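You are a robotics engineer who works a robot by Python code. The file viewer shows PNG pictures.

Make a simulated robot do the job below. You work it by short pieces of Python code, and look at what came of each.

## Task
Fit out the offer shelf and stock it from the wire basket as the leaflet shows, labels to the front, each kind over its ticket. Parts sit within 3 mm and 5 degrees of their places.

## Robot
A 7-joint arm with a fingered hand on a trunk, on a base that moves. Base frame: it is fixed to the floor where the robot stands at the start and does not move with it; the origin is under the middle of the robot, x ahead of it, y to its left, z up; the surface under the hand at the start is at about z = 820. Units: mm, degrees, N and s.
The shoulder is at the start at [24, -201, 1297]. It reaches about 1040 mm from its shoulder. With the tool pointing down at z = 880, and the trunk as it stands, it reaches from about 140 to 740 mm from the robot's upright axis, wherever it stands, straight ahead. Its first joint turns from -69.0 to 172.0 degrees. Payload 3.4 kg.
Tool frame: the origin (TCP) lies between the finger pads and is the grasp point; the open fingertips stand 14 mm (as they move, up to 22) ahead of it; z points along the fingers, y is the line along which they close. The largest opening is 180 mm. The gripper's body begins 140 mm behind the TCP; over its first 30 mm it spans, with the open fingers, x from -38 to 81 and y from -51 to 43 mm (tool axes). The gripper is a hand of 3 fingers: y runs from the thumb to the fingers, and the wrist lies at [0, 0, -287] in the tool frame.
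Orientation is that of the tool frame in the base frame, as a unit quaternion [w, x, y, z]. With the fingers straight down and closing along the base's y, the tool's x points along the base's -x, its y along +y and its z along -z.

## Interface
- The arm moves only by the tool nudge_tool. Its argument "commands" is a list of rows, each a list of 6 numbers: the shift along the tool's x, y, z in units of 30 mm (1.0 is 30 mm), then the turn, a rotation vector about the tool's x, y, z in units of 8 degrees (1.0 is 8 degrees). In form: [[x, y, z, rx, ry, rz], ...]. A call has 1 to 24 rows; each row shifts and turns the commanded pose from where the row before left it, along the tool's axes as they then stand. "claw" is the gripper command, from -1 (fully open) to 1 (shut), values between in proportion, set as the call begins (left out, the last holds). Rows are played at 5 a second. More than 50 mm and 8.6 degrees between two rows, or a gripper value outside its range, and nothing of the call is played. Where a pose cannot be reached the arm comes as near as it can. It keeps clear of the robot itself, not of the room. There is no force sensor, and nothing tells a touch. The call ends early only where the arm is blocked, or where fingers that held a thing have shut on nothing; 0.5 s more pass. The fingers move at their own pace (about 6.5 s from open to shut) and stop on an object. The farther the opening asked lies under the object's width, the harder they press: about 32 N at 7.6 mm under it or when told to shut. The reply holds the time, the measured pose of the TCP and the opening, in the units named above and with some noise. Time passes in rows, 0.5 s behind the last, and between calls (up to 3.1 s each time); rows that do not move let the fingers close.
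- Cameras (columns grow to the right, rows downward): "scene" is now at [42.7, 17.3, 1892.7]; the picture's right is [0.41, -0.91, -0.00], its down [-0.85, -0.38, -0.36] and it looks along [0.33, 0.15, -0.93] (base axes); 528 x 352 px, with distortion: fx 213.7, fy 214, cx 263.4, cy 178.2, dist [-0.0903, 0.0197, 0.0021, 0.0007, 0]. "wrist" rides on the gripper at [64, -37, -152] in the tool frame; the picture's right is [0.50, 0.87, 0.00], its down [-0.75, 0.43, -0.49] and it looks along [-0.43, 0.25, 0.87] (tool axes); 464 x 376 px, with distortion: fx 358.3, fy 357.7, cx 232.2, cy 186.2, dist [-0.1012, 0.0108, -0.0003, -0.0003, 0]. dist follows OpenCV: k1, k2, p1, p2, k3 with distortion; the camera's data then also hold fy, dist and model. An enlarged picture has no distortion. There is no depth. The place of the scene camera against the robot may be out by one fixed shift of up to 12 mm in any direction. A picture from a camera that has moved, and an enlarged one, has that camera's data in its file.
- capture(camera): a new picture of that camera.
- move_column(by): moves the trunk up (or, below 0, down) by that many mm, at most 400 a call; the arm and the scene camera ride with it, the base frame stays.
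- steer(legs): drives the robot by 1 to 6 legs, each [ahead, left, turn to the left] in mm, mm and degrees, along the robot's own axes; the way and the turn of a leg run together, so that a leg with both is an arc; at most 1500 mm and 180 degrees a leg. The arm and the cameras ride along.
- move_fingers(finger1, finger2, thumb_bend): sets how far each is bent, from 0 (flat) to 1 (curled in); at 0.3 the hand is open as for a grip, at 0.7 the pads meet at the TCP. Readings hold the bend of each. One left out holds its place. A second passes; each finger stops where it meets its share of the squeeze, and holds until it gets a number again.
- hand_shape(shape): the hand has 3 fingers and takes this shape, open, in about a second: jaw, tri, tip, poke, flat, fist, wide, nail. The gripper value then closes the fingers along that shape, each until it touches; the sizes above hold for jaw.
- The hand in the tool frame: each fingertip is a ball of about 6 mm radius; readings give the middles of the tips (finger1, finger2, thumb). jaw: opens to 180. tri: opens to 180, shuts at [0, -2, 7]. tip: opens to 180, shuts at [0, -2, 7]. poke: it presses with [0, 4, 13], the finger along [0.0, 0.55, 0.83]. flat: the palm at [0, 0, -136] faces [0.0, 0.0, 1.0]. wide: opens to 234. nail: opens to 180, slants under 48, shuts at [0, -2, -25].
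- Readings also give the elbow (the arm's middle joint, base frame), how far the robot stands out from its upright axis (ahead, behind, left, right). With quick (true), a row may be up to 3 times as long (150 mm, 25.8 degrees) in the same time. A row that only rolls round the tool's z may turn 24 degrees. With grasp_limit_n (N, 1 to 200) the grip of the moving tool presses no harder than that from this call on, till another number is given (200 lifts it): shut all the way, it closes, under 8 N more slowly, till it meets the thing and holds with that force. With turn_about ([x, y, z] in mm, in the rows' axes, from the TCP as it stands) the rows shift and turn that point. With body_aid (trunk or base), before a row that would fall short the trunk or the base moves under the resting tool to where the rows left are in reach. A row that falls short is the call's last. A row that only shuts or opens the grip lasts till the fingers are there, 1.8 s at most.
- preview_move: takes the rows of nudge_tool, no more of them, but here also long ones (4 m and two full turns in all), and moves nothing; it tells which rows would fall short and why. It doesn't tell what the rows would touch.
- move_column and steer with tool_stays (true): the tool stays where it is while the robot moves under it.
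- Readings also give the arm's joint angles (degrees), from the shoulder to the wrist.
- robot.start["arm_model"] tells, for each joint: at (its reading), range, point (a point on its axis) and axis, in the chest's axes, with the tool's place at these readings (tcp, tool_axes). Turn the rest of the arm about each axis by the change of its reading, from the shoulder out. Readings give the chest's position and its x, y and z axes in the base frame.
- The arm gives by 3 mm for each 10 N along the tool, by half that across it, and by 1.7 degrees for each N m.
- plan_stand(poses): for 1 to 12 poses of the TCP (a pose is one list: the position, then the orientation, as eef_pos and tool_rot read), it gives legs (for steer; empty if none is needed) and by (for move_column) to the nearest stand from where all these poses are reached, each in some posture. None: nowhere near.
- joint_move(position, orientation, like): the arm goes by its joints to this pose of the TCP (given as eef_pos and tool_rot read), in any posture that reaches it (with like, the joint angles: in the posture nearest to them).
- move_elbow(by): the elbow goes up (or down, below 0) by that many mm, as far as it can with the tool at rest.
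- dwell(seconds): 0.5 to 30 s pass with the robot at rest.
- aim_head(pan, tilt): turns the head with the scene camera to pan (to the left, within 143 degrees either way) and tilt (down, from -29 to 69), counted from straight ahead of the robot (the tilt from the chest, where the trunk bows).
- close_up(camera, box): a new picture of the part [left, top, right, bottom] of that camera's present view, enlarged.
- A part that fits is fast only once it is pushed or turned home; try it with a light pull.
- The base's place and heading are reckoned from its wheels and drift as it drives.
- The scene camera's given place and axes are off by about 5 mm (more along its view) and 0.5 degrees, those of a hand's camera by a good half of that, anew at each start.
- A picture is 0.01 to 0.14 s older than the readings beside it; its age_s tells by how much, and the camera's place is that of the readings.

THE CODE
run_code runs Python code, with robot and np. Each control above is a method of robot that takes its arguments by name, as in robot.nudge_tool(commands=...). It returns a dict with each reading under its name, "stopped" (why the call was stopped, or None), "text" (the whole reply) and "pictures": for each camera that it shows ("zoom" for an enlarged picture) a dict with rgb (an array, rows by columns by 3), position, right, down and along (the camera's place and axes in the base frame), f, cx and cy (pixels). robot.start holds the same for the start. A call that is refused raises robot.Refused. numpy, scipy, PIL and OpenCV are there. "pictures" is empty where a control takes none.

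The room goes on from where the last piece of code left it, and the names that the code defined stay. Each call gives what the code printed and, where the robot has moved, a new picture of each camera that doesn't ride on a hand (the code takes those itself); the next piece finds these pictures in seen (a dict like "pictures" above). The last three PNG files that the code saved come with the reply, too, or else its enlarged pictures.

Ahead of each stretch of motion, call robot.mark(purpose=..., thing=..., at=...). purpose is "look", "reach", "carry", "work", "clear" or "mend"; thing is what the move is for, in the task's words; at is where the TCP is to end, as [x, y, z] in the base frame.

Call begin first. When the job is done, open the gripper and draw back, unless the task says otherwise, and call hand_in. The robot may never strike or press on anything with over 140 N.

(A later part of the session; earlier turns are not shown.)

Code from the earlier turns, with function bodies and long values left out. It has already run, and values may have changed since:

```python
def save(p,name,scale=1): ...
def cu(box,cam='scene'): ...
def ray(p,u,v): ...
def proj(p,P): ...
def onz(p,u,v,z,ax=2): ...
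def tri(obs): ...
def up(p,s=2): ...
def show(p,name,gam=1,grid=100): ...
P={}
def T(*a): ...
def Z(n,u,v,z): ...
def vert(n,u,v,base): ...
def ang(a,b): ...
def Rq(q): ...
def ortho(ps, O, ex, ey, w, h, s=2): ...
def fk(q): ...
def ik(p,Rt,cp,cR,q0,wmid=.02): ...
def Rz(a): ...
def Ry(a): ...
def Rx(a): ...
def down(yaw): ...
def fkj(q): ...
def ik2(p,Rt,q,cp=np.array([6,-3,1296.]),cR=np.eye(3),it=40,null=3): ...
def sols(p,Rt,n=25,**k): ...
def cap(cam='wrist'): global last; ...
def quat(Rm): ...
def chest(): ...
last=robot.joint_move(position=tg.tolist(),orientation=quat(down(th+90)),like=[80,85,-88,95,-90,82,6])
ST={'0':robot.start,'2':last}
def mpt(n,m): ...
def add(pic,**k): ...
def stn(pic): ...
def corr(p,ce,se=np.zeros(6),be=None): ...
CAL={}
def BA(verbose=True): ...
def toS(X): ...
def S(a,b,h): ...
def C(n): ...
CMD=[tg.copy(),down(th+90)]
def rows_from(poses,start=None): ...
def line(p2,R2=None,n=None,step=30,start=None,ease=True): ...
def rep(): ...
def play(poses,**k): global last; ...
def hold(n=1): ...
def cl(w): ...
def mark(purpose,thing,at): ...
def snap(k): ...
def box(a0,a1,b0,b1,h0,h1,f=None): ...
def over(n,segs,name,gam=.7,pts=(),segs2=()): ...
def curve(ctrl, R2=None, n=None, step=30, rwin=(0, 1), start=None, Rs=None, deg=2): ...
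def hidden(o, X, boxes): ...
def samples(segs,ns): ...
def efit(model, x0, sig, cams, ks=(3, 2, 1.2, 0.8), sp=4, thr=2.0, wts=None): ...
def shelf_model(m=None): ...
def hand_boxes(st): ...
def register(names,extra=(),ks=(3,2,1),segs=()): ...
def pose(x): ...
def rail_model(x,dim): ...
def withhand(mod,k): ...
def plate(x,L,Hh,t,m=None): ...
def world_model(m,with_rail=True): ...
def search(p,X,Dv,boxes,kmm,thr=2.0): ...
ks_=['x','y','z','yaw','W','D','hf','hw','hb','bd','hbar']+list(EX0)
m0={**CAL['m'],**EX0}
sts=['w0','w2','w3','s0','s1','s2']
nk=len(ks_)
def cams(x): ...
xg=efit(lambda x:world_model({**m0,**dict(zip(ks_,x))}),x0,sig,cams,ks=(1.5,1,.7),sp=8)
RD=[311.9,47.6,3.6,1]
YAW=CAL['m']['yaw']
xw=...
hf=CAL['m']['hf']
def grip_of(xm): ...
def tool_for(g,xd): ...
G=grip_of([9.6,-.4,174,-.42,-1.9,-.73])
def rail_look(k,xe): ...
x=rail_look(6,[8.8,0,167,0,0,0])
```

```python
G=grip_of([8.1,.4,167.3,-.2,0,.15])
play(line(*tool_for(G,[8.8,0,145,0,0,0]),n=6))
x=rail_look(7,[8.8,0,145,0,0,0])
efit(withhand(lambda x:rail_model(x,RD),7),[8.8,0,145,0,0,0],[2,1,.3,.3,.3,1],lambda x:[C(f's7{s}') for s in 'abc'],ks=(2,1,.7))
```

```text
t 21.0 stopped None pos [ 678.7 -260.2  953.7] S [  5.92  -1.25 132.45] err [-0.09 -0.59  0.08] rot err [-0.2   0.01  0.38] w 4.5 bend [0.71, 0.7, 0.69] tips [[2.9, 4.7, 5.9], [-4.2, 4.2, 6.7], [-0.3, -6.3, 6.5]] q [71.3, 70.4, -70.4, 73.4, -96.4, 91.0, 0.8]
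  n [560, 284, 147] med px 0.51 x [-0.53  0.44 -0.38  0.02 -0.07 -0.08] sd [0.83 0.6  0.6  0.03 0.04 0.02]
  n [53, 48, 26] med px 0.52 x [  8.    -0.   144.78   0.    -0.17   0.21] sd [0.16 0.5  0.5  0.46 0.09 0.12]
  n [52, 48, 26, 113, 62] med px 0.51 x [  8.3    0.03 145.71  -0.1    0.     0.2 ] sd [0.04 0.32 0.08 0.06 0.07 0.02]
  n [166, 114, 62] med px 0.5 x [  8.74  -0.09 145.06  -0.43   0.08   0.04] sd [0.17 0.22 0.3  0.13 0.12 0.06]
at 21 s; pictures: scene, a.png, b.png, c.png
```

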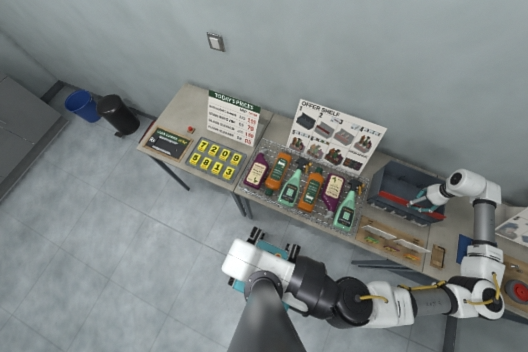

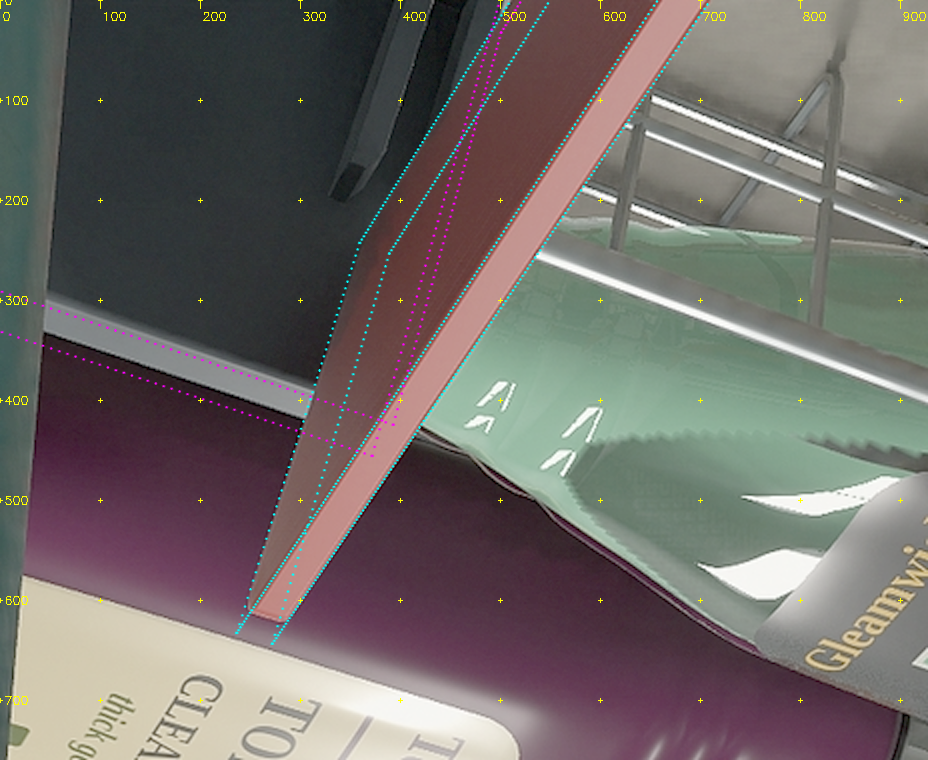

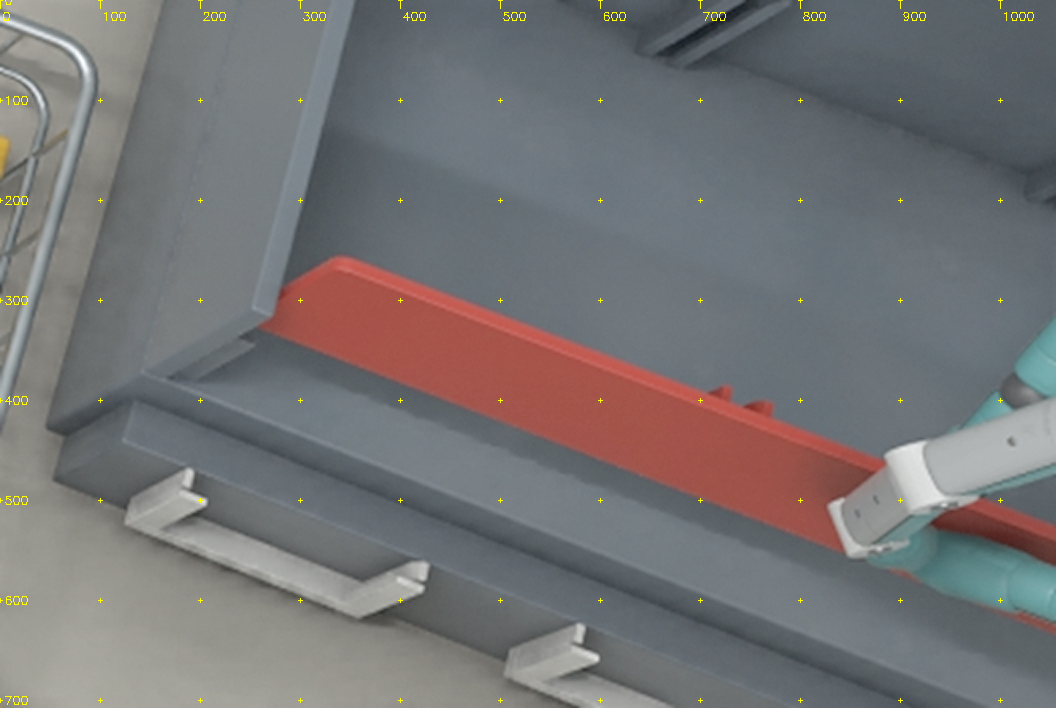

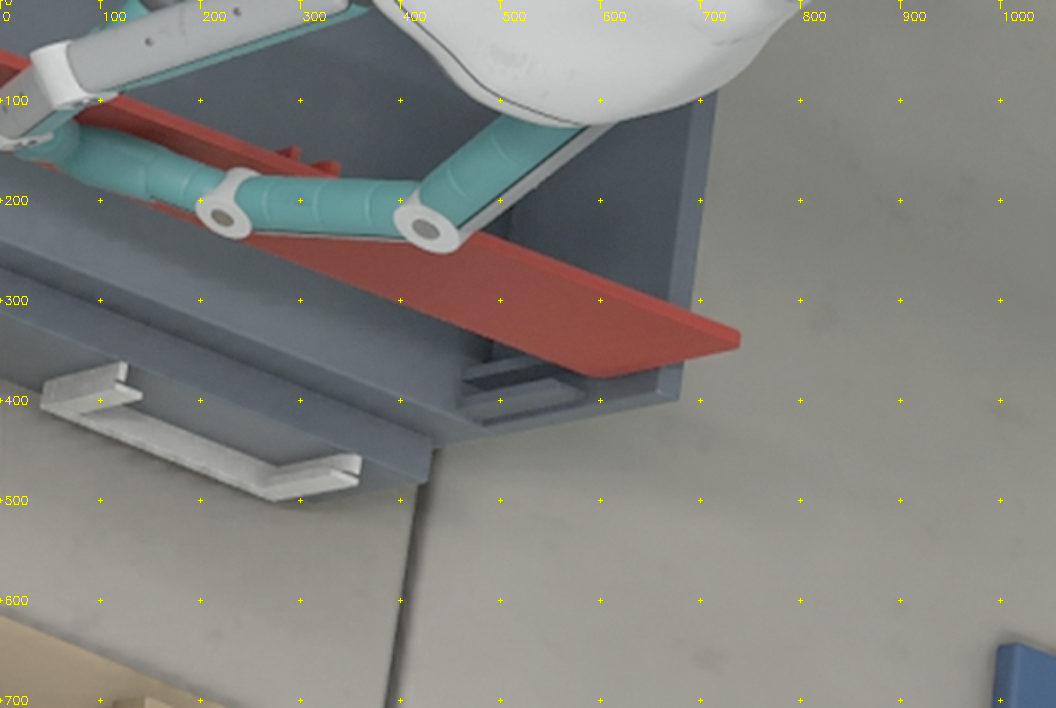

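```python
G=grip_of([8.6,0,145.2,-.15,0,.08])
play(line(*tool_for(G,[8.8,0,104,0,0,0]),n=9))
x=rail_look(8,[8.8,0,106,0,0,0])
efit(withhand(lambda x:rail_model(x,RD),8),[8.8,0,106,0,0,0],[2,.5,2,.3,.3,1],lambda x:[C(f's8{s}') for s in 'abc'],ks=(2,1,.7))
```

```text
t 23.2 stopped None pos [ 678.2 -259.7  912.9] S [ 5.47 -0.7  91.65] err [-0.79 -0.15  0.48] rot err [ 0.11  0.34 -0.19] w 4.5 bend [0.71, 0.7, 0.69] tips [[2.9, 4.7, 5.9], [-4.2, 4.2, 6.7], [-0.3, -6.3, 6.5]] q [67.6, 69.4, -71.1, 71.5, -96.1, 86.6, 0.4]
  n [558, 279, 155] med px 0.5 x [-0.13  0.55 -0.04  0.07 -0.08 -0.16] sd [0.81 0.59 0.58 0.03 0.04 0.03]
  n [51, 43, 24] med px 0.69 x [  9.29   0.   105.71   0.12  -0.21   0.02] sd [0.16 0.5  0.52 0.52 0.12 0.14]
  n [38, 35, 18, 58, 29] med px 0.47 x [  8.79  -0.35 103.99   0.11  -8.33  -0.1 ] sd [0.03 1.13 0.1  0.07 1.17 0.03]
  n [113, 79, 34] med px 0.5 x [  8.21   0.06 105.31   0.09  -0.14  -0.1 ] sd [0.53 0.48 1.06 0.26 0.17 0.13]
at 23 s; pictures: scene, a.png, b.png, c.png
```

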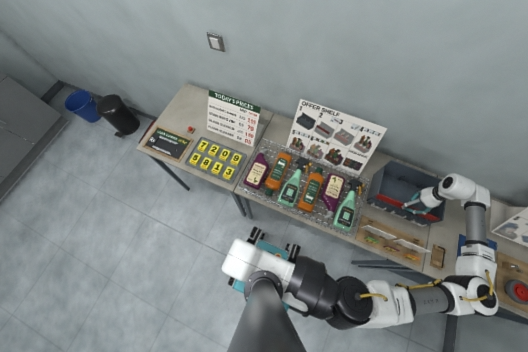

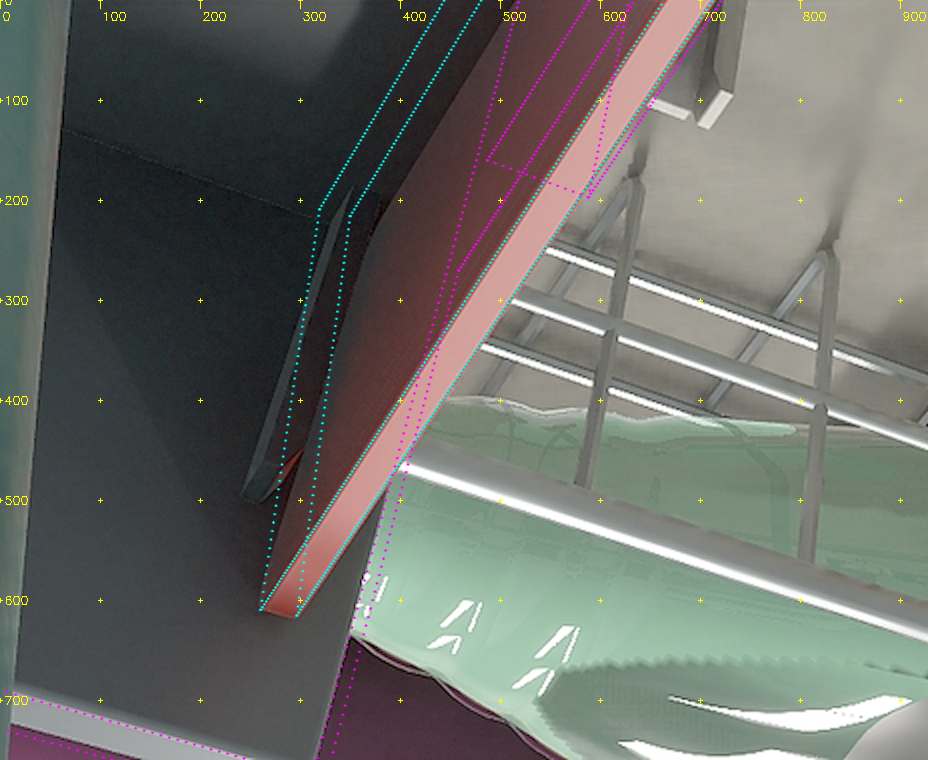

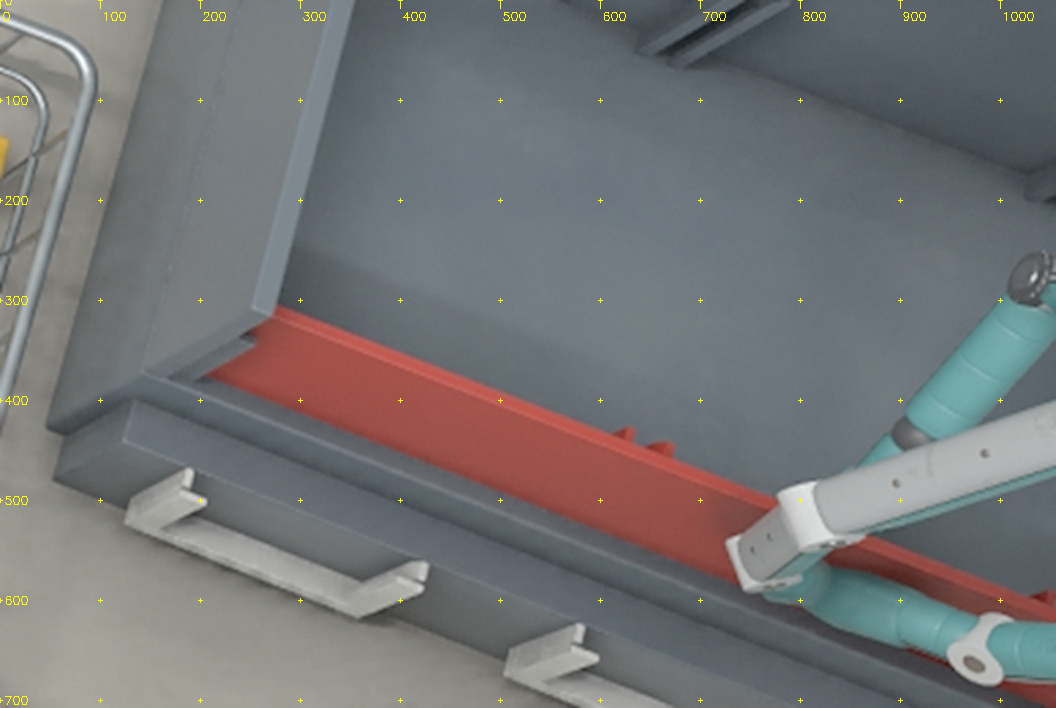

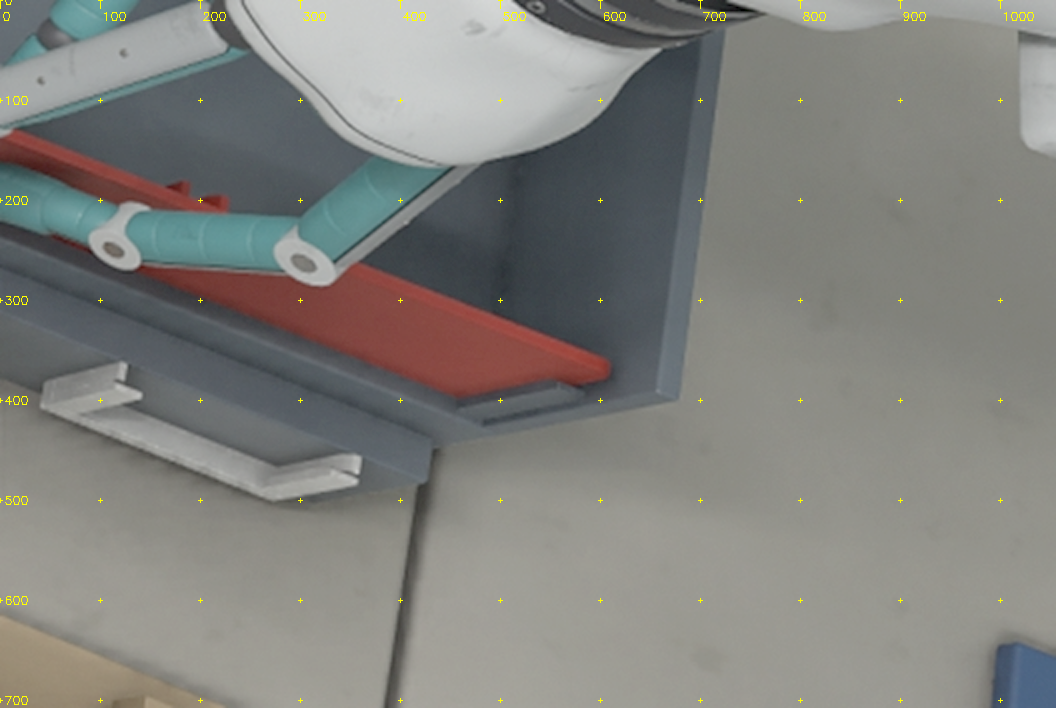

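```python
mark('clear','front rail (red strip)',S(6,0,135))
play(hold(1),claw=cl(36))
mark('reach','left divider',S(-152.3,83,70))
play(curve([S(6,0,160),S(-152.3,83,165),S(-152.3,83,70)],down(YAW+90),step=22))
show(up(snap(9)),'a.png',.7)
P['s9a']=up(cu([362,160,472,240]));show(P['s9a'],'b.png',.6)
```

```text
t 24.7 stopped None pos [ 678.3 -259.7  912.4] S [ 5.57 -0.71 91.15] err [-0.69 -0.15 -0.02] rot err [ 0.11  0.34 -0.19] w 35.9 bend [0.62, 0.62, 0.62] tips [[21.3, 13.4, 7.3], [-21.2, 12.9, 6.9], [0.3, -24.3, 7.3]] q [67.5, 69.4, -71.1, 71.4, -96.1, 86.6, 0.4]
t 27.9 stopped None pos [ 513.1 -189.2  892.9] S [-152.04   85.42   71.65] err [0.02 2.43 1.65] rot err [-0.17  0.15 -0.11] w 36.1 bend [0.62, 0.62, 0.62] tips [[21.3, 13.4, 7.3], [-21.2, 12.9, 6.9], [0.3, -24.3, 7.3]] q [57.9, 88.6, -74.0, 110.5, -97.2, 74.7, 22.7]
at 28 s; pictures: scene, a.png, b.png
```

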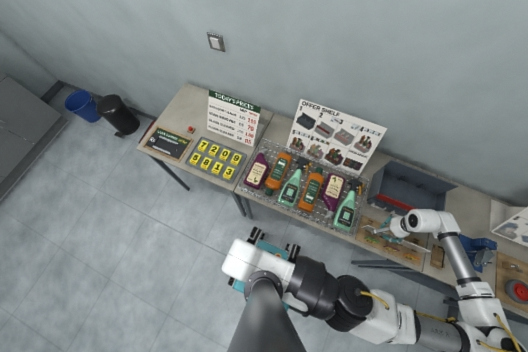

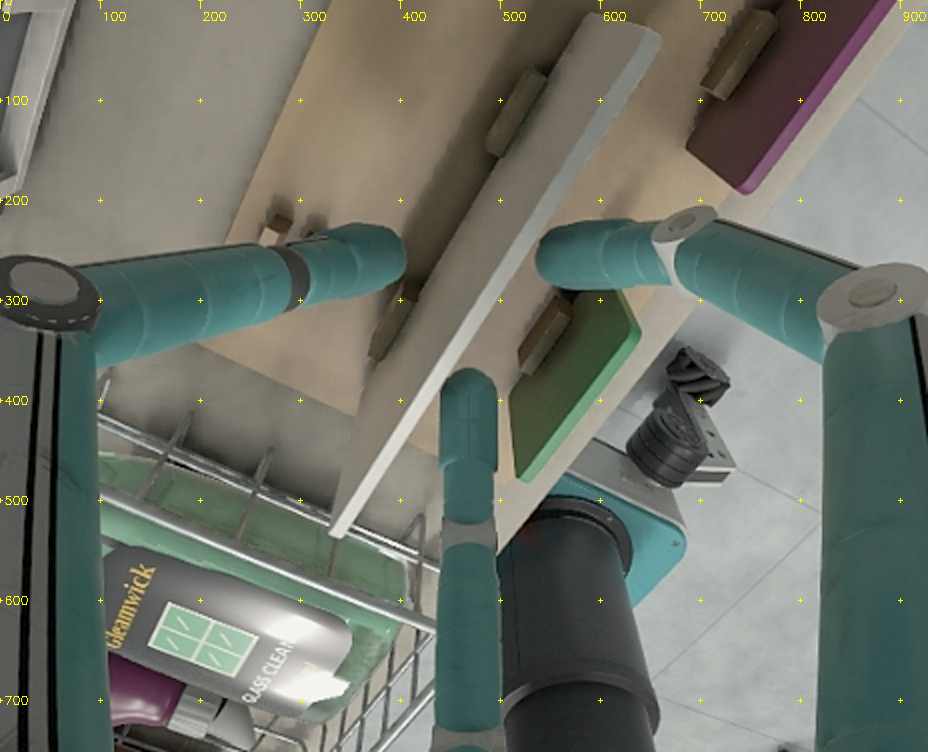

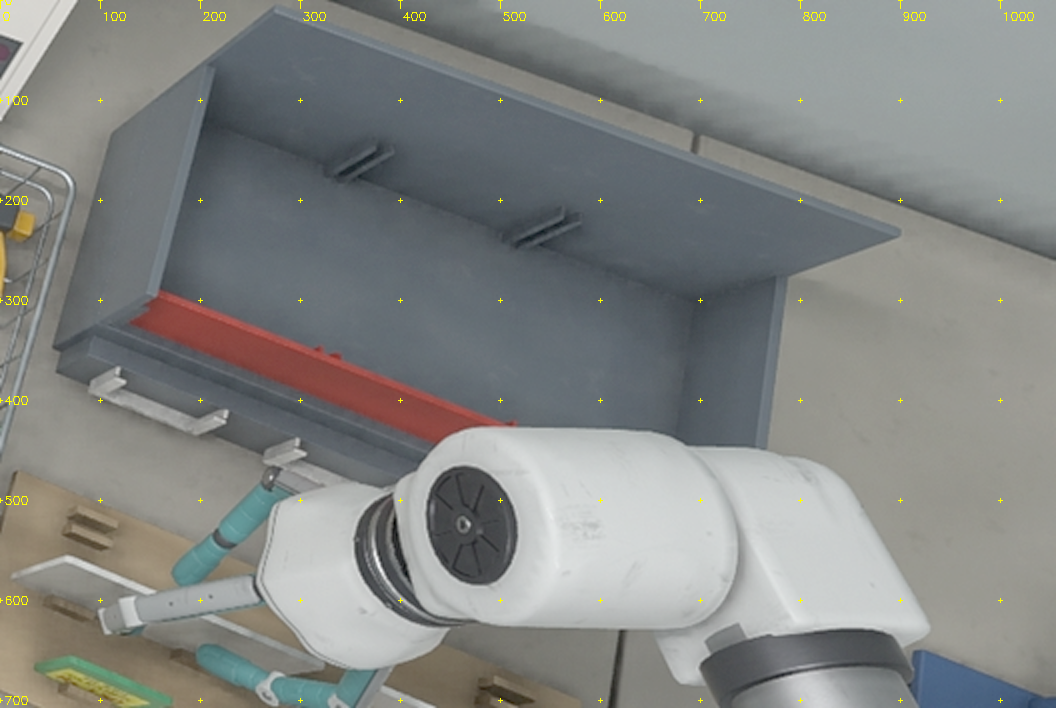

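```python
play(hold(1),claw=1,grasp_limit_n=25)
DD=[141.3,74,3.77]
def div_model(x):
    L,Hh,t=DD;Rm,p=pose(np.array(x,float));f=lambda a,b,h:Rm@[a,b,h]+p
    E=[e for e in box(-L/2,L/2,-t/2,t/2,-Hh,0,f) if np.linalg.norm(e[0]-e[1])>10]
    return E,[(Rm,p,(-L/2,-t/2,-Hh),(L/2,t/2,0))]
mark('carry','left divider',S(82,55,121))
play(curve([S(-152.3,83,150),S(-120,75,200),S(50,55.3,200),S(78,55.3,176)],down(YAW),step=22,rwin=(.17,.85)))
def zoom_at(cam,Xs,mar=12,mn=None):
    p=cap(cam);p=corr(p,CAL['we'] if cam=='wrist' else CAL['sc']);uv=proj(p,Xs);h,w=p['rgb'].shape[:2]
    lo=np.maximum(uv.min(0)-mar,0);hi=np.minimum(uv.max(0)+mar,[w-1,h-1]);lo=np.minimum(lo,hi-20)
    return up(cu([int(lo[0]),int(lo[1]),int(hi[0]),int(hi[1])],cam))
RAILX=np.array([8.8,0,105.7,0,0,0])
def ribs_back():
    E=[];D=CAL['m']['D']
    for b in(52.9,-52.9):
        for s_ in(1,-1):E+=box(D-13,D-6,b+s_*2.7,b+s_*6.2,hf,hf+48)
    return E
def div_look(k,xe):
    snap(k);b=xe[1];h=xe[2];xe=np.array(xe,float)
    P[f'w{k}a']=zoom_at('wrist',[S(153,b,h),S(153,b,58),S(110,b+30,58),S(153,b-40,100)]);P[f'w{k}b']=zoom_at('wrist',[S(10,b,h),S(-20,b+40,40),S(70,b,h-74),S(10,b-30,58)])
    P[f'w{k}c']=up(cu([0,0,463,375],'wrist'))
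    P[f's{k}a']=up(cu([362,160,472,240]));P[f's{k}b']=zoom_at('scene',[S(153,b,h),S(153,b,58),S(0,b,58),S(10,b,h)],4)
    re_,rb=rail_model(RAILX,RD);ex=div_model(xe)[1]+rb;top=[e for e in re_ if min(e[0][2],e[1][2])>S(0,0,100)[2]]
    register([f's{k}a',f's{k}b'],ex,ks=(2,1,.7));register([f'w{k}{s}' for s in 'abc'],ex,ks=(2,1.5,1))
    xw=efit(withhand(div_model,k),xe,[2,2,1,2,1,1],lambda x:[C(f'w{k}{s}') for s in 'ab'],ks=(3,2,1,.7))
    x=efit(withhand(div_model,k),xw,[2,2,1,2,1,1],lambda x:[C(f'w{k}{s}') for s in 'ab']+[C(f's{k}b')],ks=(1.5,1,.7))
    over(f'w{k}a',div_model(x)[0],'a.png',.55,segs2=ribs_back()+shelf_model()[0]);over(f'w{k}b',div_model(x)[0],'b.png',.7,segs2=top+shelf_model()[0]+box(10.6,17,b-6.2,b+6.2,58,100));over(f's{k}b',div_model(x)[0],'c.png',.6,segs2=ribs_back())
    return x
x=div_look(10,[78,52.8,187,-1.5,0,-.5])
```

```text
t 30.0 stopped None pos [ 512.7 -189.7  892.8] S [-152.49   84.96   71.55] err [-0.38  1.93  1.55] rot err [-0.01  0.16 -0.28] w 3.9 bend [0.7, 0.71, 0.69] tips [[4.0, 3.8, 6.5], [-2.5, 4.0, 6.1], [-0.2, -6.7, 5.7]] q [57.9, 88.7, -74.0, 110.5, -97.2, 74.7, 22.8]
t 34.3 stopped None pos [ 745.8 -196.7  997.3] S [ 78.84  55.48 176.05] err [0.82 0.26 0.05] rot err [ 0.11  0.12 -0.04] w 3.9 bend [0.7, 0.71, 0.69] tips [[5.5, 3.8, 5.6], [-3.0, 4.4, 6.0], [-0.2, -6.7, 5.7]] q [76.6, 59.1, -66.9, 66.3, -101.3, 96.8, 94.8]
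  n [591, 237] med px 0.5 x [-0.45  0.34  0.65 -0.01  0.    0.01] sd [0.79 0.58 0.61 0.03 0.04 0.03]
  n [6, 20, 100] med px 0.53 x [-0.03 -0.14  0.69 -0.03 -0.08  0.02] sd [0.39 0.4  0.18 0.08 0.08 0.08]
  n [9, 40] med px 3.42 x [ 77.75  52.73 186.93  -0.85   0.61   1.05] sd [0.15 0.25 0.98 0.17 0.33 0.12]
  n [9, 41, 90] med px 0.46 x [ 77.78  54.39 187.06  -1.36   0.62   2.92] sd [0.08 0.1  0.16 0.06 0.19 0.1 ]
at 34 s; pictures: scene, a.png, b.png, c.png
```

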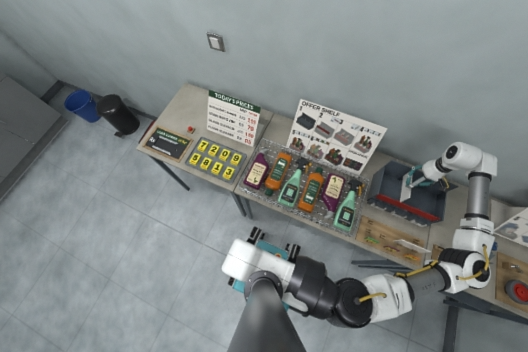

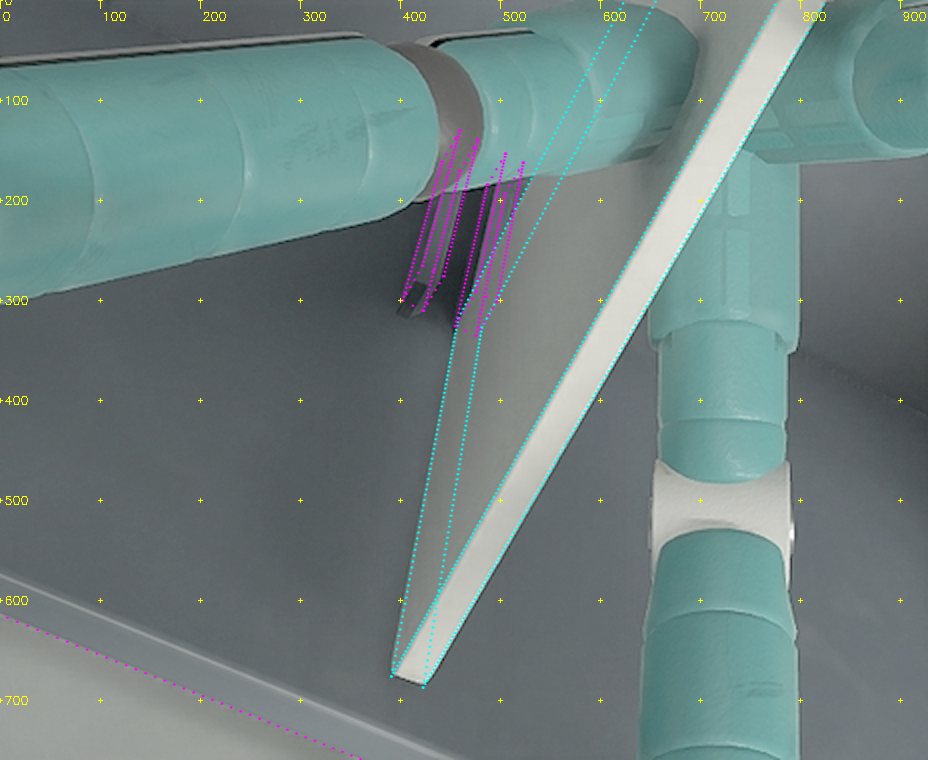

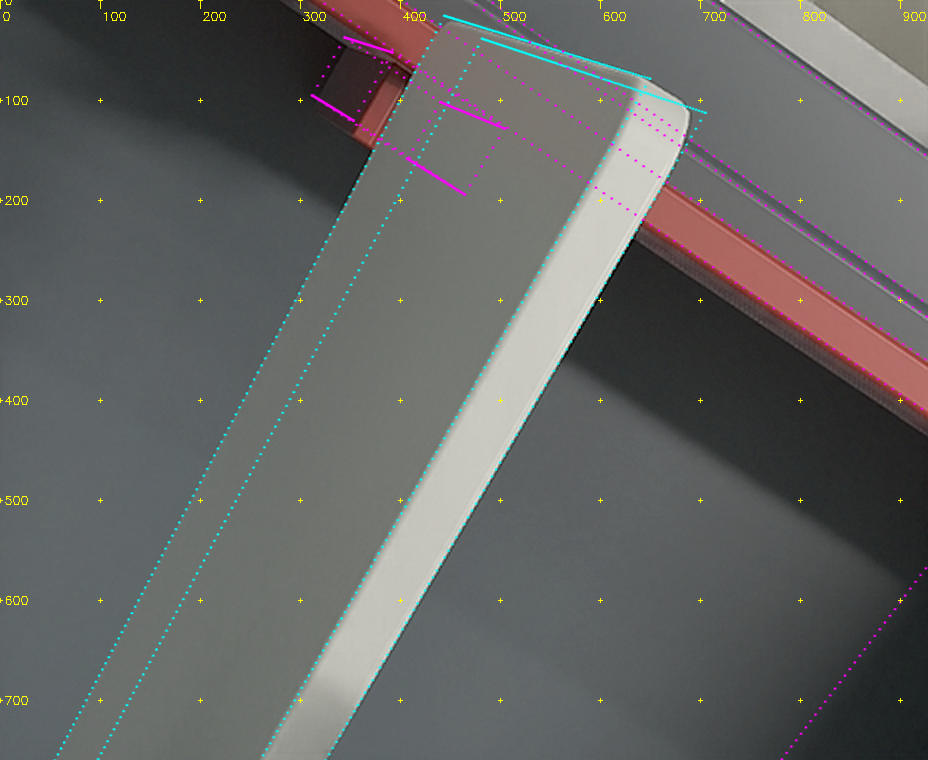

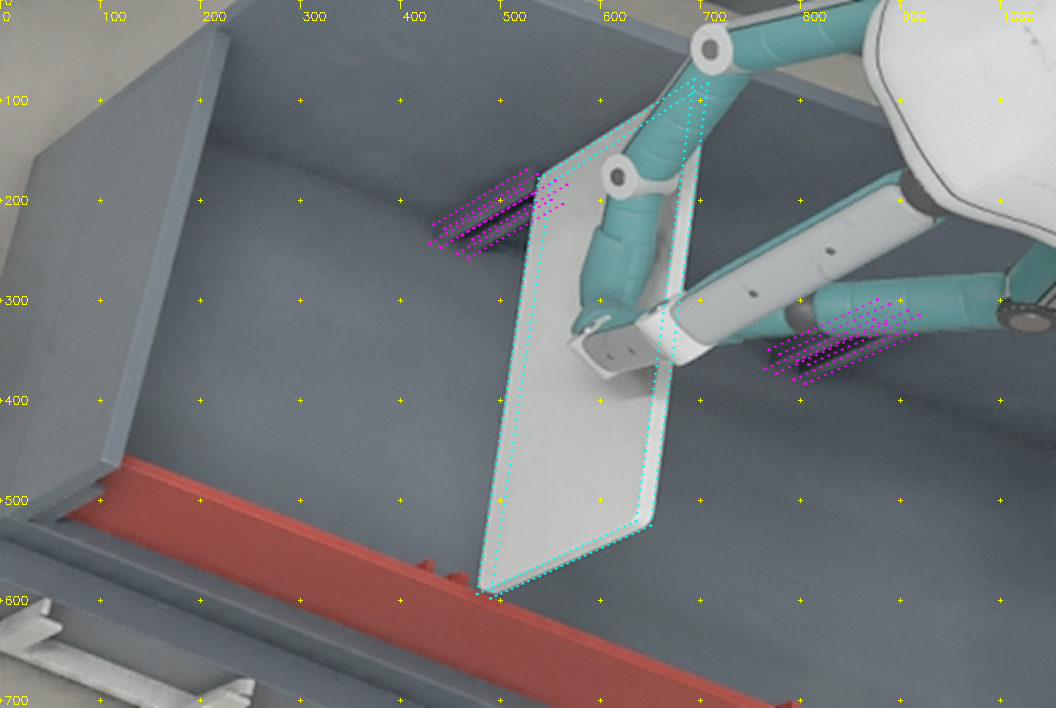

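```python
x=efit(withhand(div_model,10),x,[2,2,1,2,1,2],lambda x:[C(n) for n in['w10a','w10b','s10b']],ks=(1.5,1,.7))
G=grip_of(x)
play(line(*tool_for(G,[81.5,52.7,184,0,0,0]),n=3))
x=div_look(11,[81.5,52.7,184,0,0,0])
```

```text
n [33, 46, 102] med px 0.49 x [ 77.78  54.41 187.23  -1.33   0.43   2.95] sd [0.07 0.04 0.15 0.04 0.14 0.04]
t 35.3 stopped None pos [ 748.  -196.9  995.2] S [ 81.01  55.06 173.95] err [-0.95  1.14  1.15] rot err [0.14 0.02 0.05] w 3.9 bend [0.7, 0.71, 0.69] tips [[5.5, 3.8, 5.6], [-3.0, 4.4, 6.0], [-0.2, -6.7, 5.7]] q [76.0, 59.0, -66.3, 65.0, -100.5, 96.0, 96.6]
  n [591, 238] med px 0.5 x [-0.5   0.24  0.7  -0.01  0.    0.01] sd [0.8  0.58 0.61 0.03 0.04 0.03]
  n [0, 15, 93] med px 0.53 x [-0.16  0.78  1.18  0.14 -0.04 -0.01] sd [0.38 0.47 0.26 0.1  0.08 0.07]
  n [36, 43] med px 0.04 x [ 81.29  52.23 185.58   0.05   0.01   0.05] sd [0.12 0.13 0.51 0.06 0.24 0.07]
  n [36, 44, 102] med px 0.52 x [ 81.2   52.52 184.42  -0.01  -0.18  -0.  ] sd [0.07 0.05 0.17 0.04 0.17 0.05]
at 35 s; pictures: scene, a.png, b.png, c.png
```

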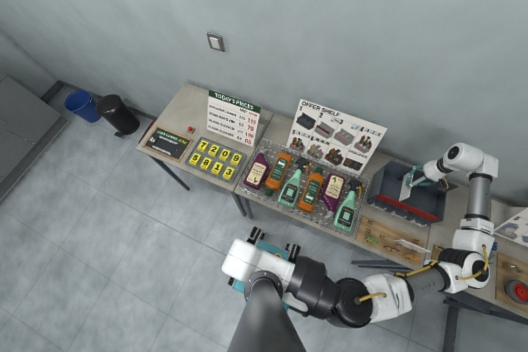

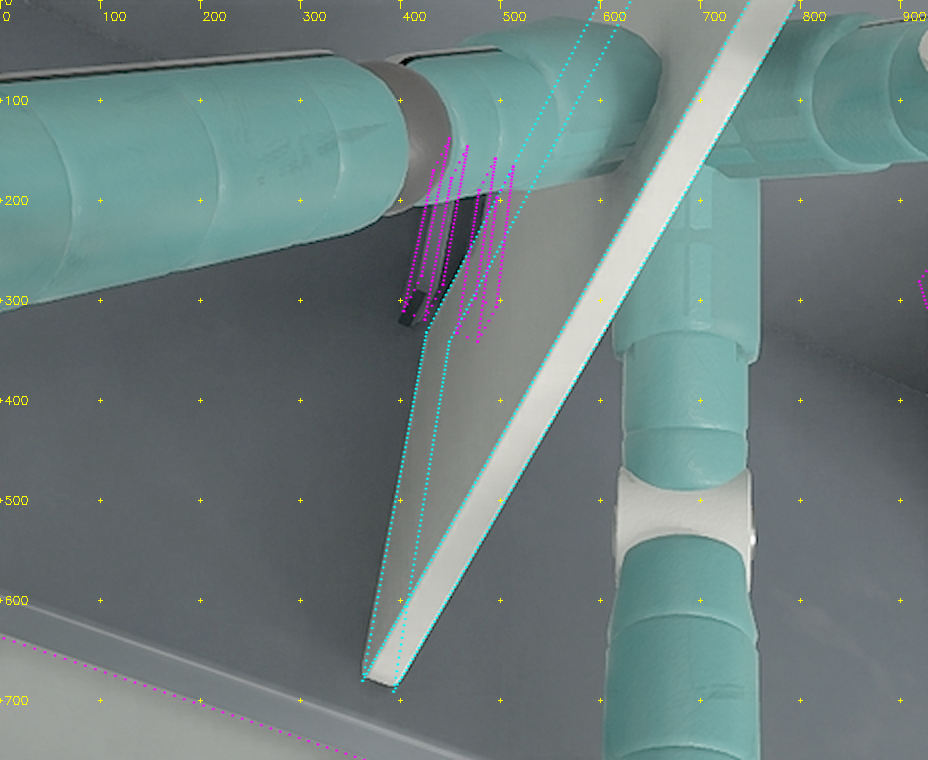

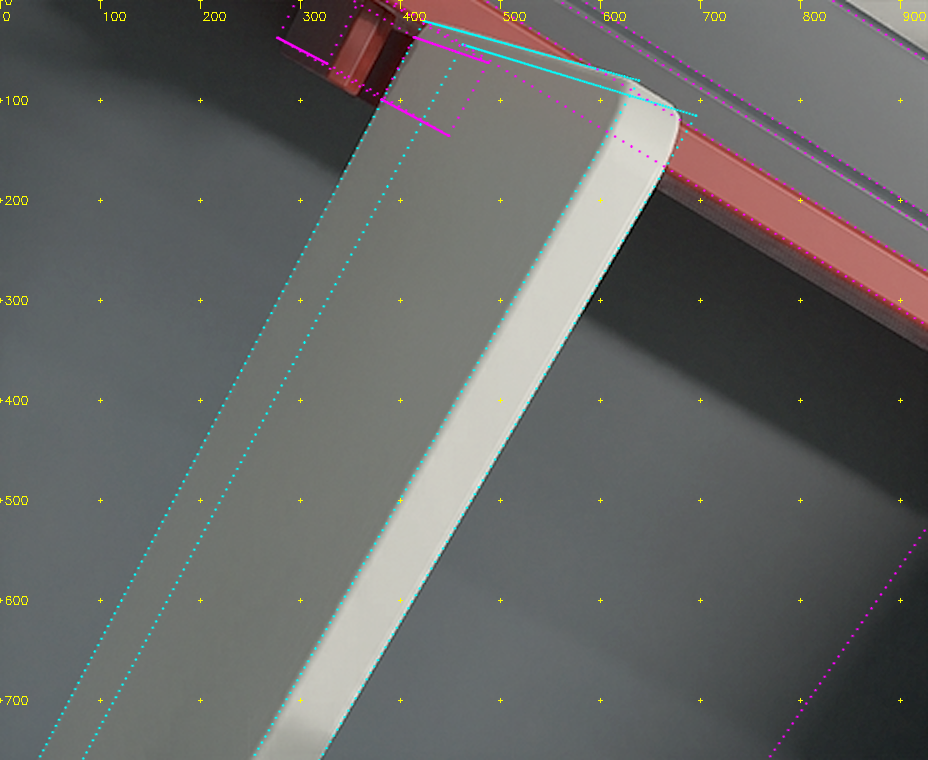

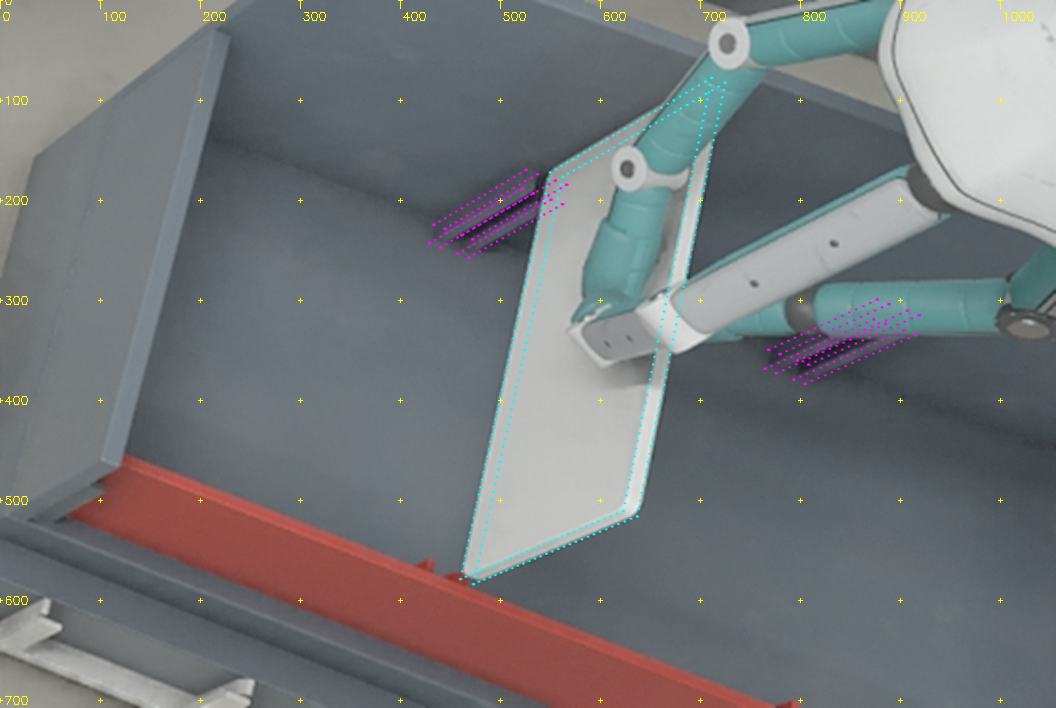

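```python
G=grip_of(x)
p1=line(*tool_for(G,[82.1,52.7,182,0,0,0]),n=1)
play(p1+line(*tool_for(G,[82.1,52.7,167,0,0,0]),n=4,start=p1[-1],ease=False))
x=div_look(12,[82,52.7,167,0,0,0])
if abs(x[2]-167)<1.5 and np.abs(x[3:]).max()<1:
    play(line(*tool_for(G,[81.9,52.7,130.7,0,0,0]),n=6))
    x=div_look(13,[82,52.7,132,0,0,0])
```

```text
t 36.7 stopped None pos [ 748.8 -196.7  978. ] S [ 81.83  55.19 156.75] err [-1.    1.08  1.37] rot err [ 0.14 -0.16  0.04] w 3.9 bend [0.7, 0.71, 0.69] tips [[5.5, 3.8, 5.6], [-2.0, 4.7, 5.6], [-0.2, -6.7, 5.7]] q [74.5, 58.8, -66.5, 64.9, -100.6, 94.2, 96.6]
  n [591, 220] med px 0.5 x [-0.41  0.46  0.57 -0.01 -0.01 -0.02] sd [0.8  0.6  0.65 0.03 0.04 0.03]
  n [0, 11, 82] med px 0.48 x [ 0.23  0.   -0.2   0.01 -0.07 -0.05] sd [0.37 0.46 0.53 0.08 0.08 0.07]
  n [35, 37] med px 0.06 x [ 81.8   53.03 169.08  -0.21  -0.31  -0.29] sd [0.11 0.12 0.49 0.07 0.21 0.06]
  n [35, 37, 94] med px 0.63 x [ 81.66  53.54 167.09  -0.32  -0.45  -0.32] sd [0.08 0.06 0.19 0.06 0.19 0.06]
t 38.1 stopped None pos [ 749.2 -198.6  941.7] S [ 82.04  53.26 120.45] err [-0.4  -0.8   1.37] rot err [ 0.14 -0.16  0.04] w 3.9 bend [0.7, 0.71, 0.69] tips [[5.5, 3.8, 5.6], [-2.0, 4.7, 5.6], [-0.2, -6.7, 5.7]] q [71.4, 58.4, -66.9, 64.0, -100.8, 90.6, 96.2]
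  n [600, 219] med px 0.51 x [-0.07  0.67  0.28 -0.01 -0.02 -0.04] sd [0.78 0.6  0.64 0.03 0.04 0.03]
  n [0, 17, 57] med px 0.09 x [-0.39  0.69  0.32  0.1  -0.01 -0.01] sd [0.33 0.55 0.53 0.1  0.08 0.08]
  n [31, 45] med px 0.03 x [ 82.17  52.64 133.59  -0.29  -0.08  -0.1 ] sd [0.12 0.15 0.57 0.07 0.24 0.07]
  n [34, 46, 73] med px 0.49 x [ 82.12  53.06 131.99  -0.41  -0.05  -0.08] sd [0.07 0.04 0.14 0.05 0.14 0.04]
at 38 s; pictures: scene, a.png, b.png, c.png
```

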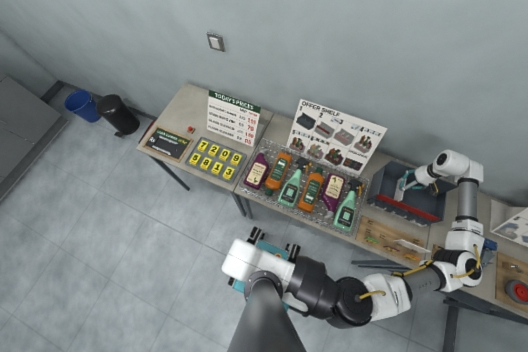

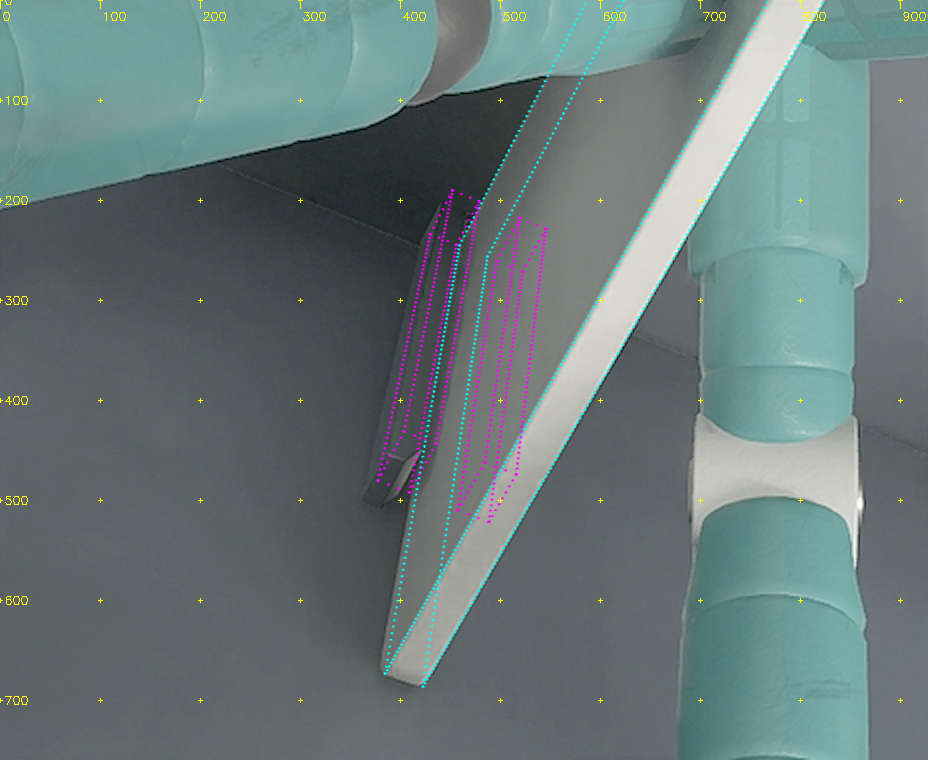

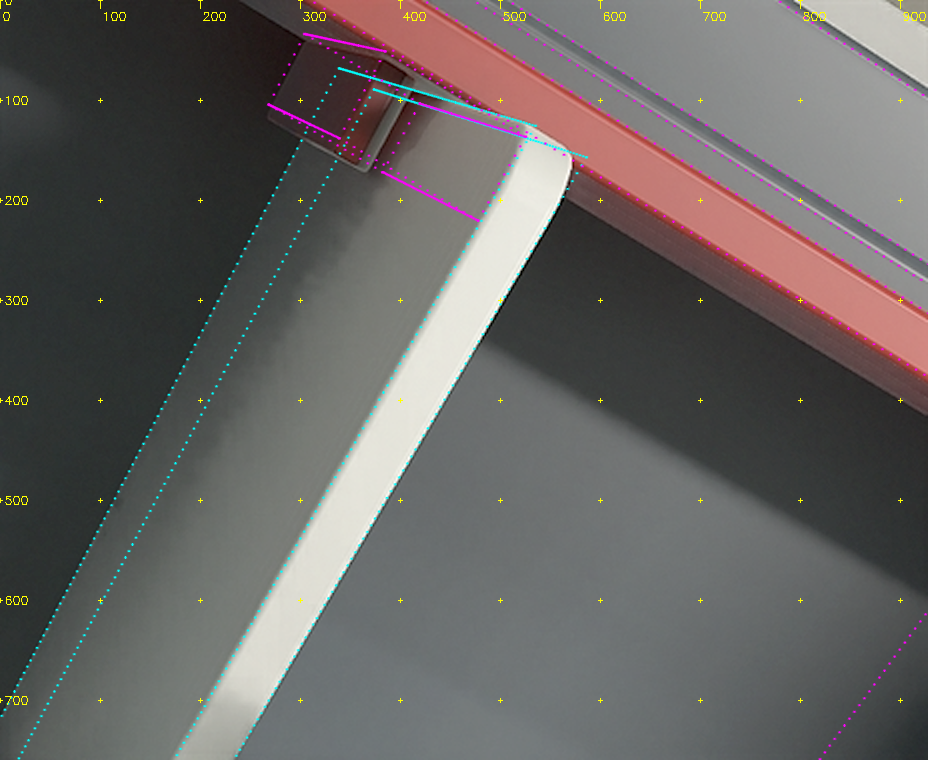

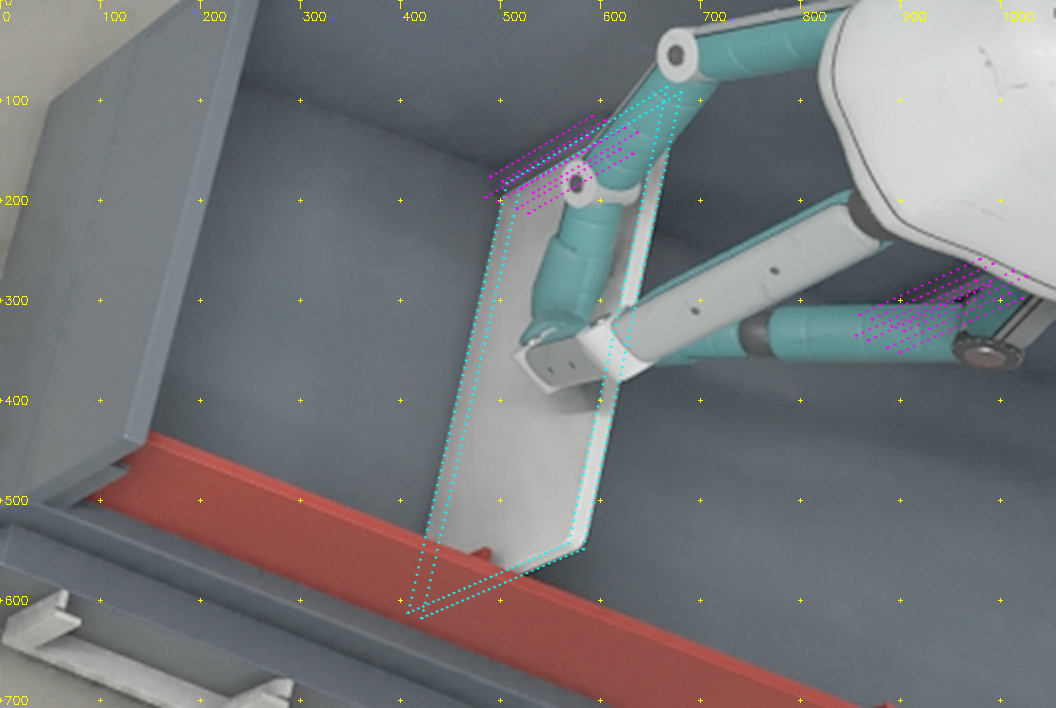

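```python
mark('clear','left divider',S(80,55,170))
play(hold(1),claw=cl(26))
mark('reach','right divider',S(-152.3,-83,70))
play(curve([S(82,54.5,185),S(-20,10,190),S(-152.3,-83,160),S(-152.3,-83,70)],down(YAW+90),step=26,rwin=(.12,.85)))
play(hold(1),claw=1,grasp_limit_n=25)
mark('carry','right divider',S(82,-50,121))
if 2<last['width']<7:
    play(curve([S(-152.3,-83,150),S(-120,-80,210),S(50,-51,205),S(78,-51,176)],down(YAW),step=22,rwin=(.17,.8)))
    x=div_look(14,[78,-52.8,187,-1.4,0,1])
    x=efit(withhand(div_model,14),x,[2,2,1,2,1,2],lambda x:[C(n) for n in['w14a','w14b','s14b']],ks=(3,2,1,.7))
```

```text
t 39.3 stopped None pos [ 748.6 -197.3  940.3] S [ 81.57  54.61 119.05] err [-1.    0.5  -0.03] rot err [ 0.14 -0.16  0.04] w 28.5 bend [0.65, 0.64, 0.64] tips [[16.8, 10.6, 7.0], [-16.9, 10.5, 6.7], [-0.4, -20.2, 7.0]] q [71.2, 58.4, -67.0, 64.0, -100.8, 90.4, 96.2]
t 43.6 stopped None pos [ 527.9 -358.7  893.8] S [-153.69  -84.72   72.55] err [-1.21 -1.85  2.55] rot err [0.08 0.08 0.05] w 27.1 bend [0.65, 0.64, 0.64] tips [[16.8, 10.6, 7.0], [-16.6, 8.3, 7.4], [-0.4, -20.2, 7.0]] q [55.4, 94.9, -74.7, 89.0, -86.9, 70.1, -6.2]
t 45.2 stopped None pos [ 527.9 -358.6  893.8] S [-153.68  -84.62   72.55] err [-1.21 -1.75  2.55] rot err [ 0.08  0.08 -0.03] w 3.2 bend [0.7, 0.71, 0.69] tips [[2.9, 3.6, 7.0], [-3.0, 3.4, 6.5], [0.2, -6.7, 5.8]] q [55.4, 94.9, -74.7, 89.0, -86.9, 70.1, -6.2]
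t 49.7 stopped None pos [ 754.  -301.6  998. ] S [ 76.87 -49.73 176.75] err [-1.25  1.16  0.75] rot err [-0.23 -0.01 -0.16] w 3.0 bend [0.7, 0.71, 0.69] tips [[2.9, 3.6, 7.0], [-3.0, 3.4, 6.5], [0.2, -6.7, 5.8]] q [77.1, 60.3, -64.3, 51.7, -104.4, 96.1, 78.9]
  n [618, 171] med px 0.49 x [ 0.39 -0.17 -0.48 -0.01  0.01  0.  ] sd [0.8  0.66 0.62 0.04 0.04 0.03]
  n [3, 26, 159] med px 0.67 x [-0.61  0.92 -1.22  0.01 -0.03  0.01] sd [0.4  0.39 0.19 0.09 0.08 0.06]
  n [32, 45] med px 0.48 x [ 78.01 -51.87 185.64  -1.54  -0.19   1.07] sd [0.12 0.11 0.53 0.06 0.26 0.07]
  n [32, 45, 77] med px 0.51 x [ 78.06 -51.85 185.53  -1.51  -0.13   1.09] sd [0.07 0.04 0.12 0.05 0.13 0.03]
  n [32, 45, 77] med px 0.5 x [ 78.06 -51.86 185.54  -1.52  -0.12   1.1 ] sd [0.07 0.04 0.12 0.05 0.13 0.03]
at 50 s; pictures: scene, a.png, b.png, c.png
```

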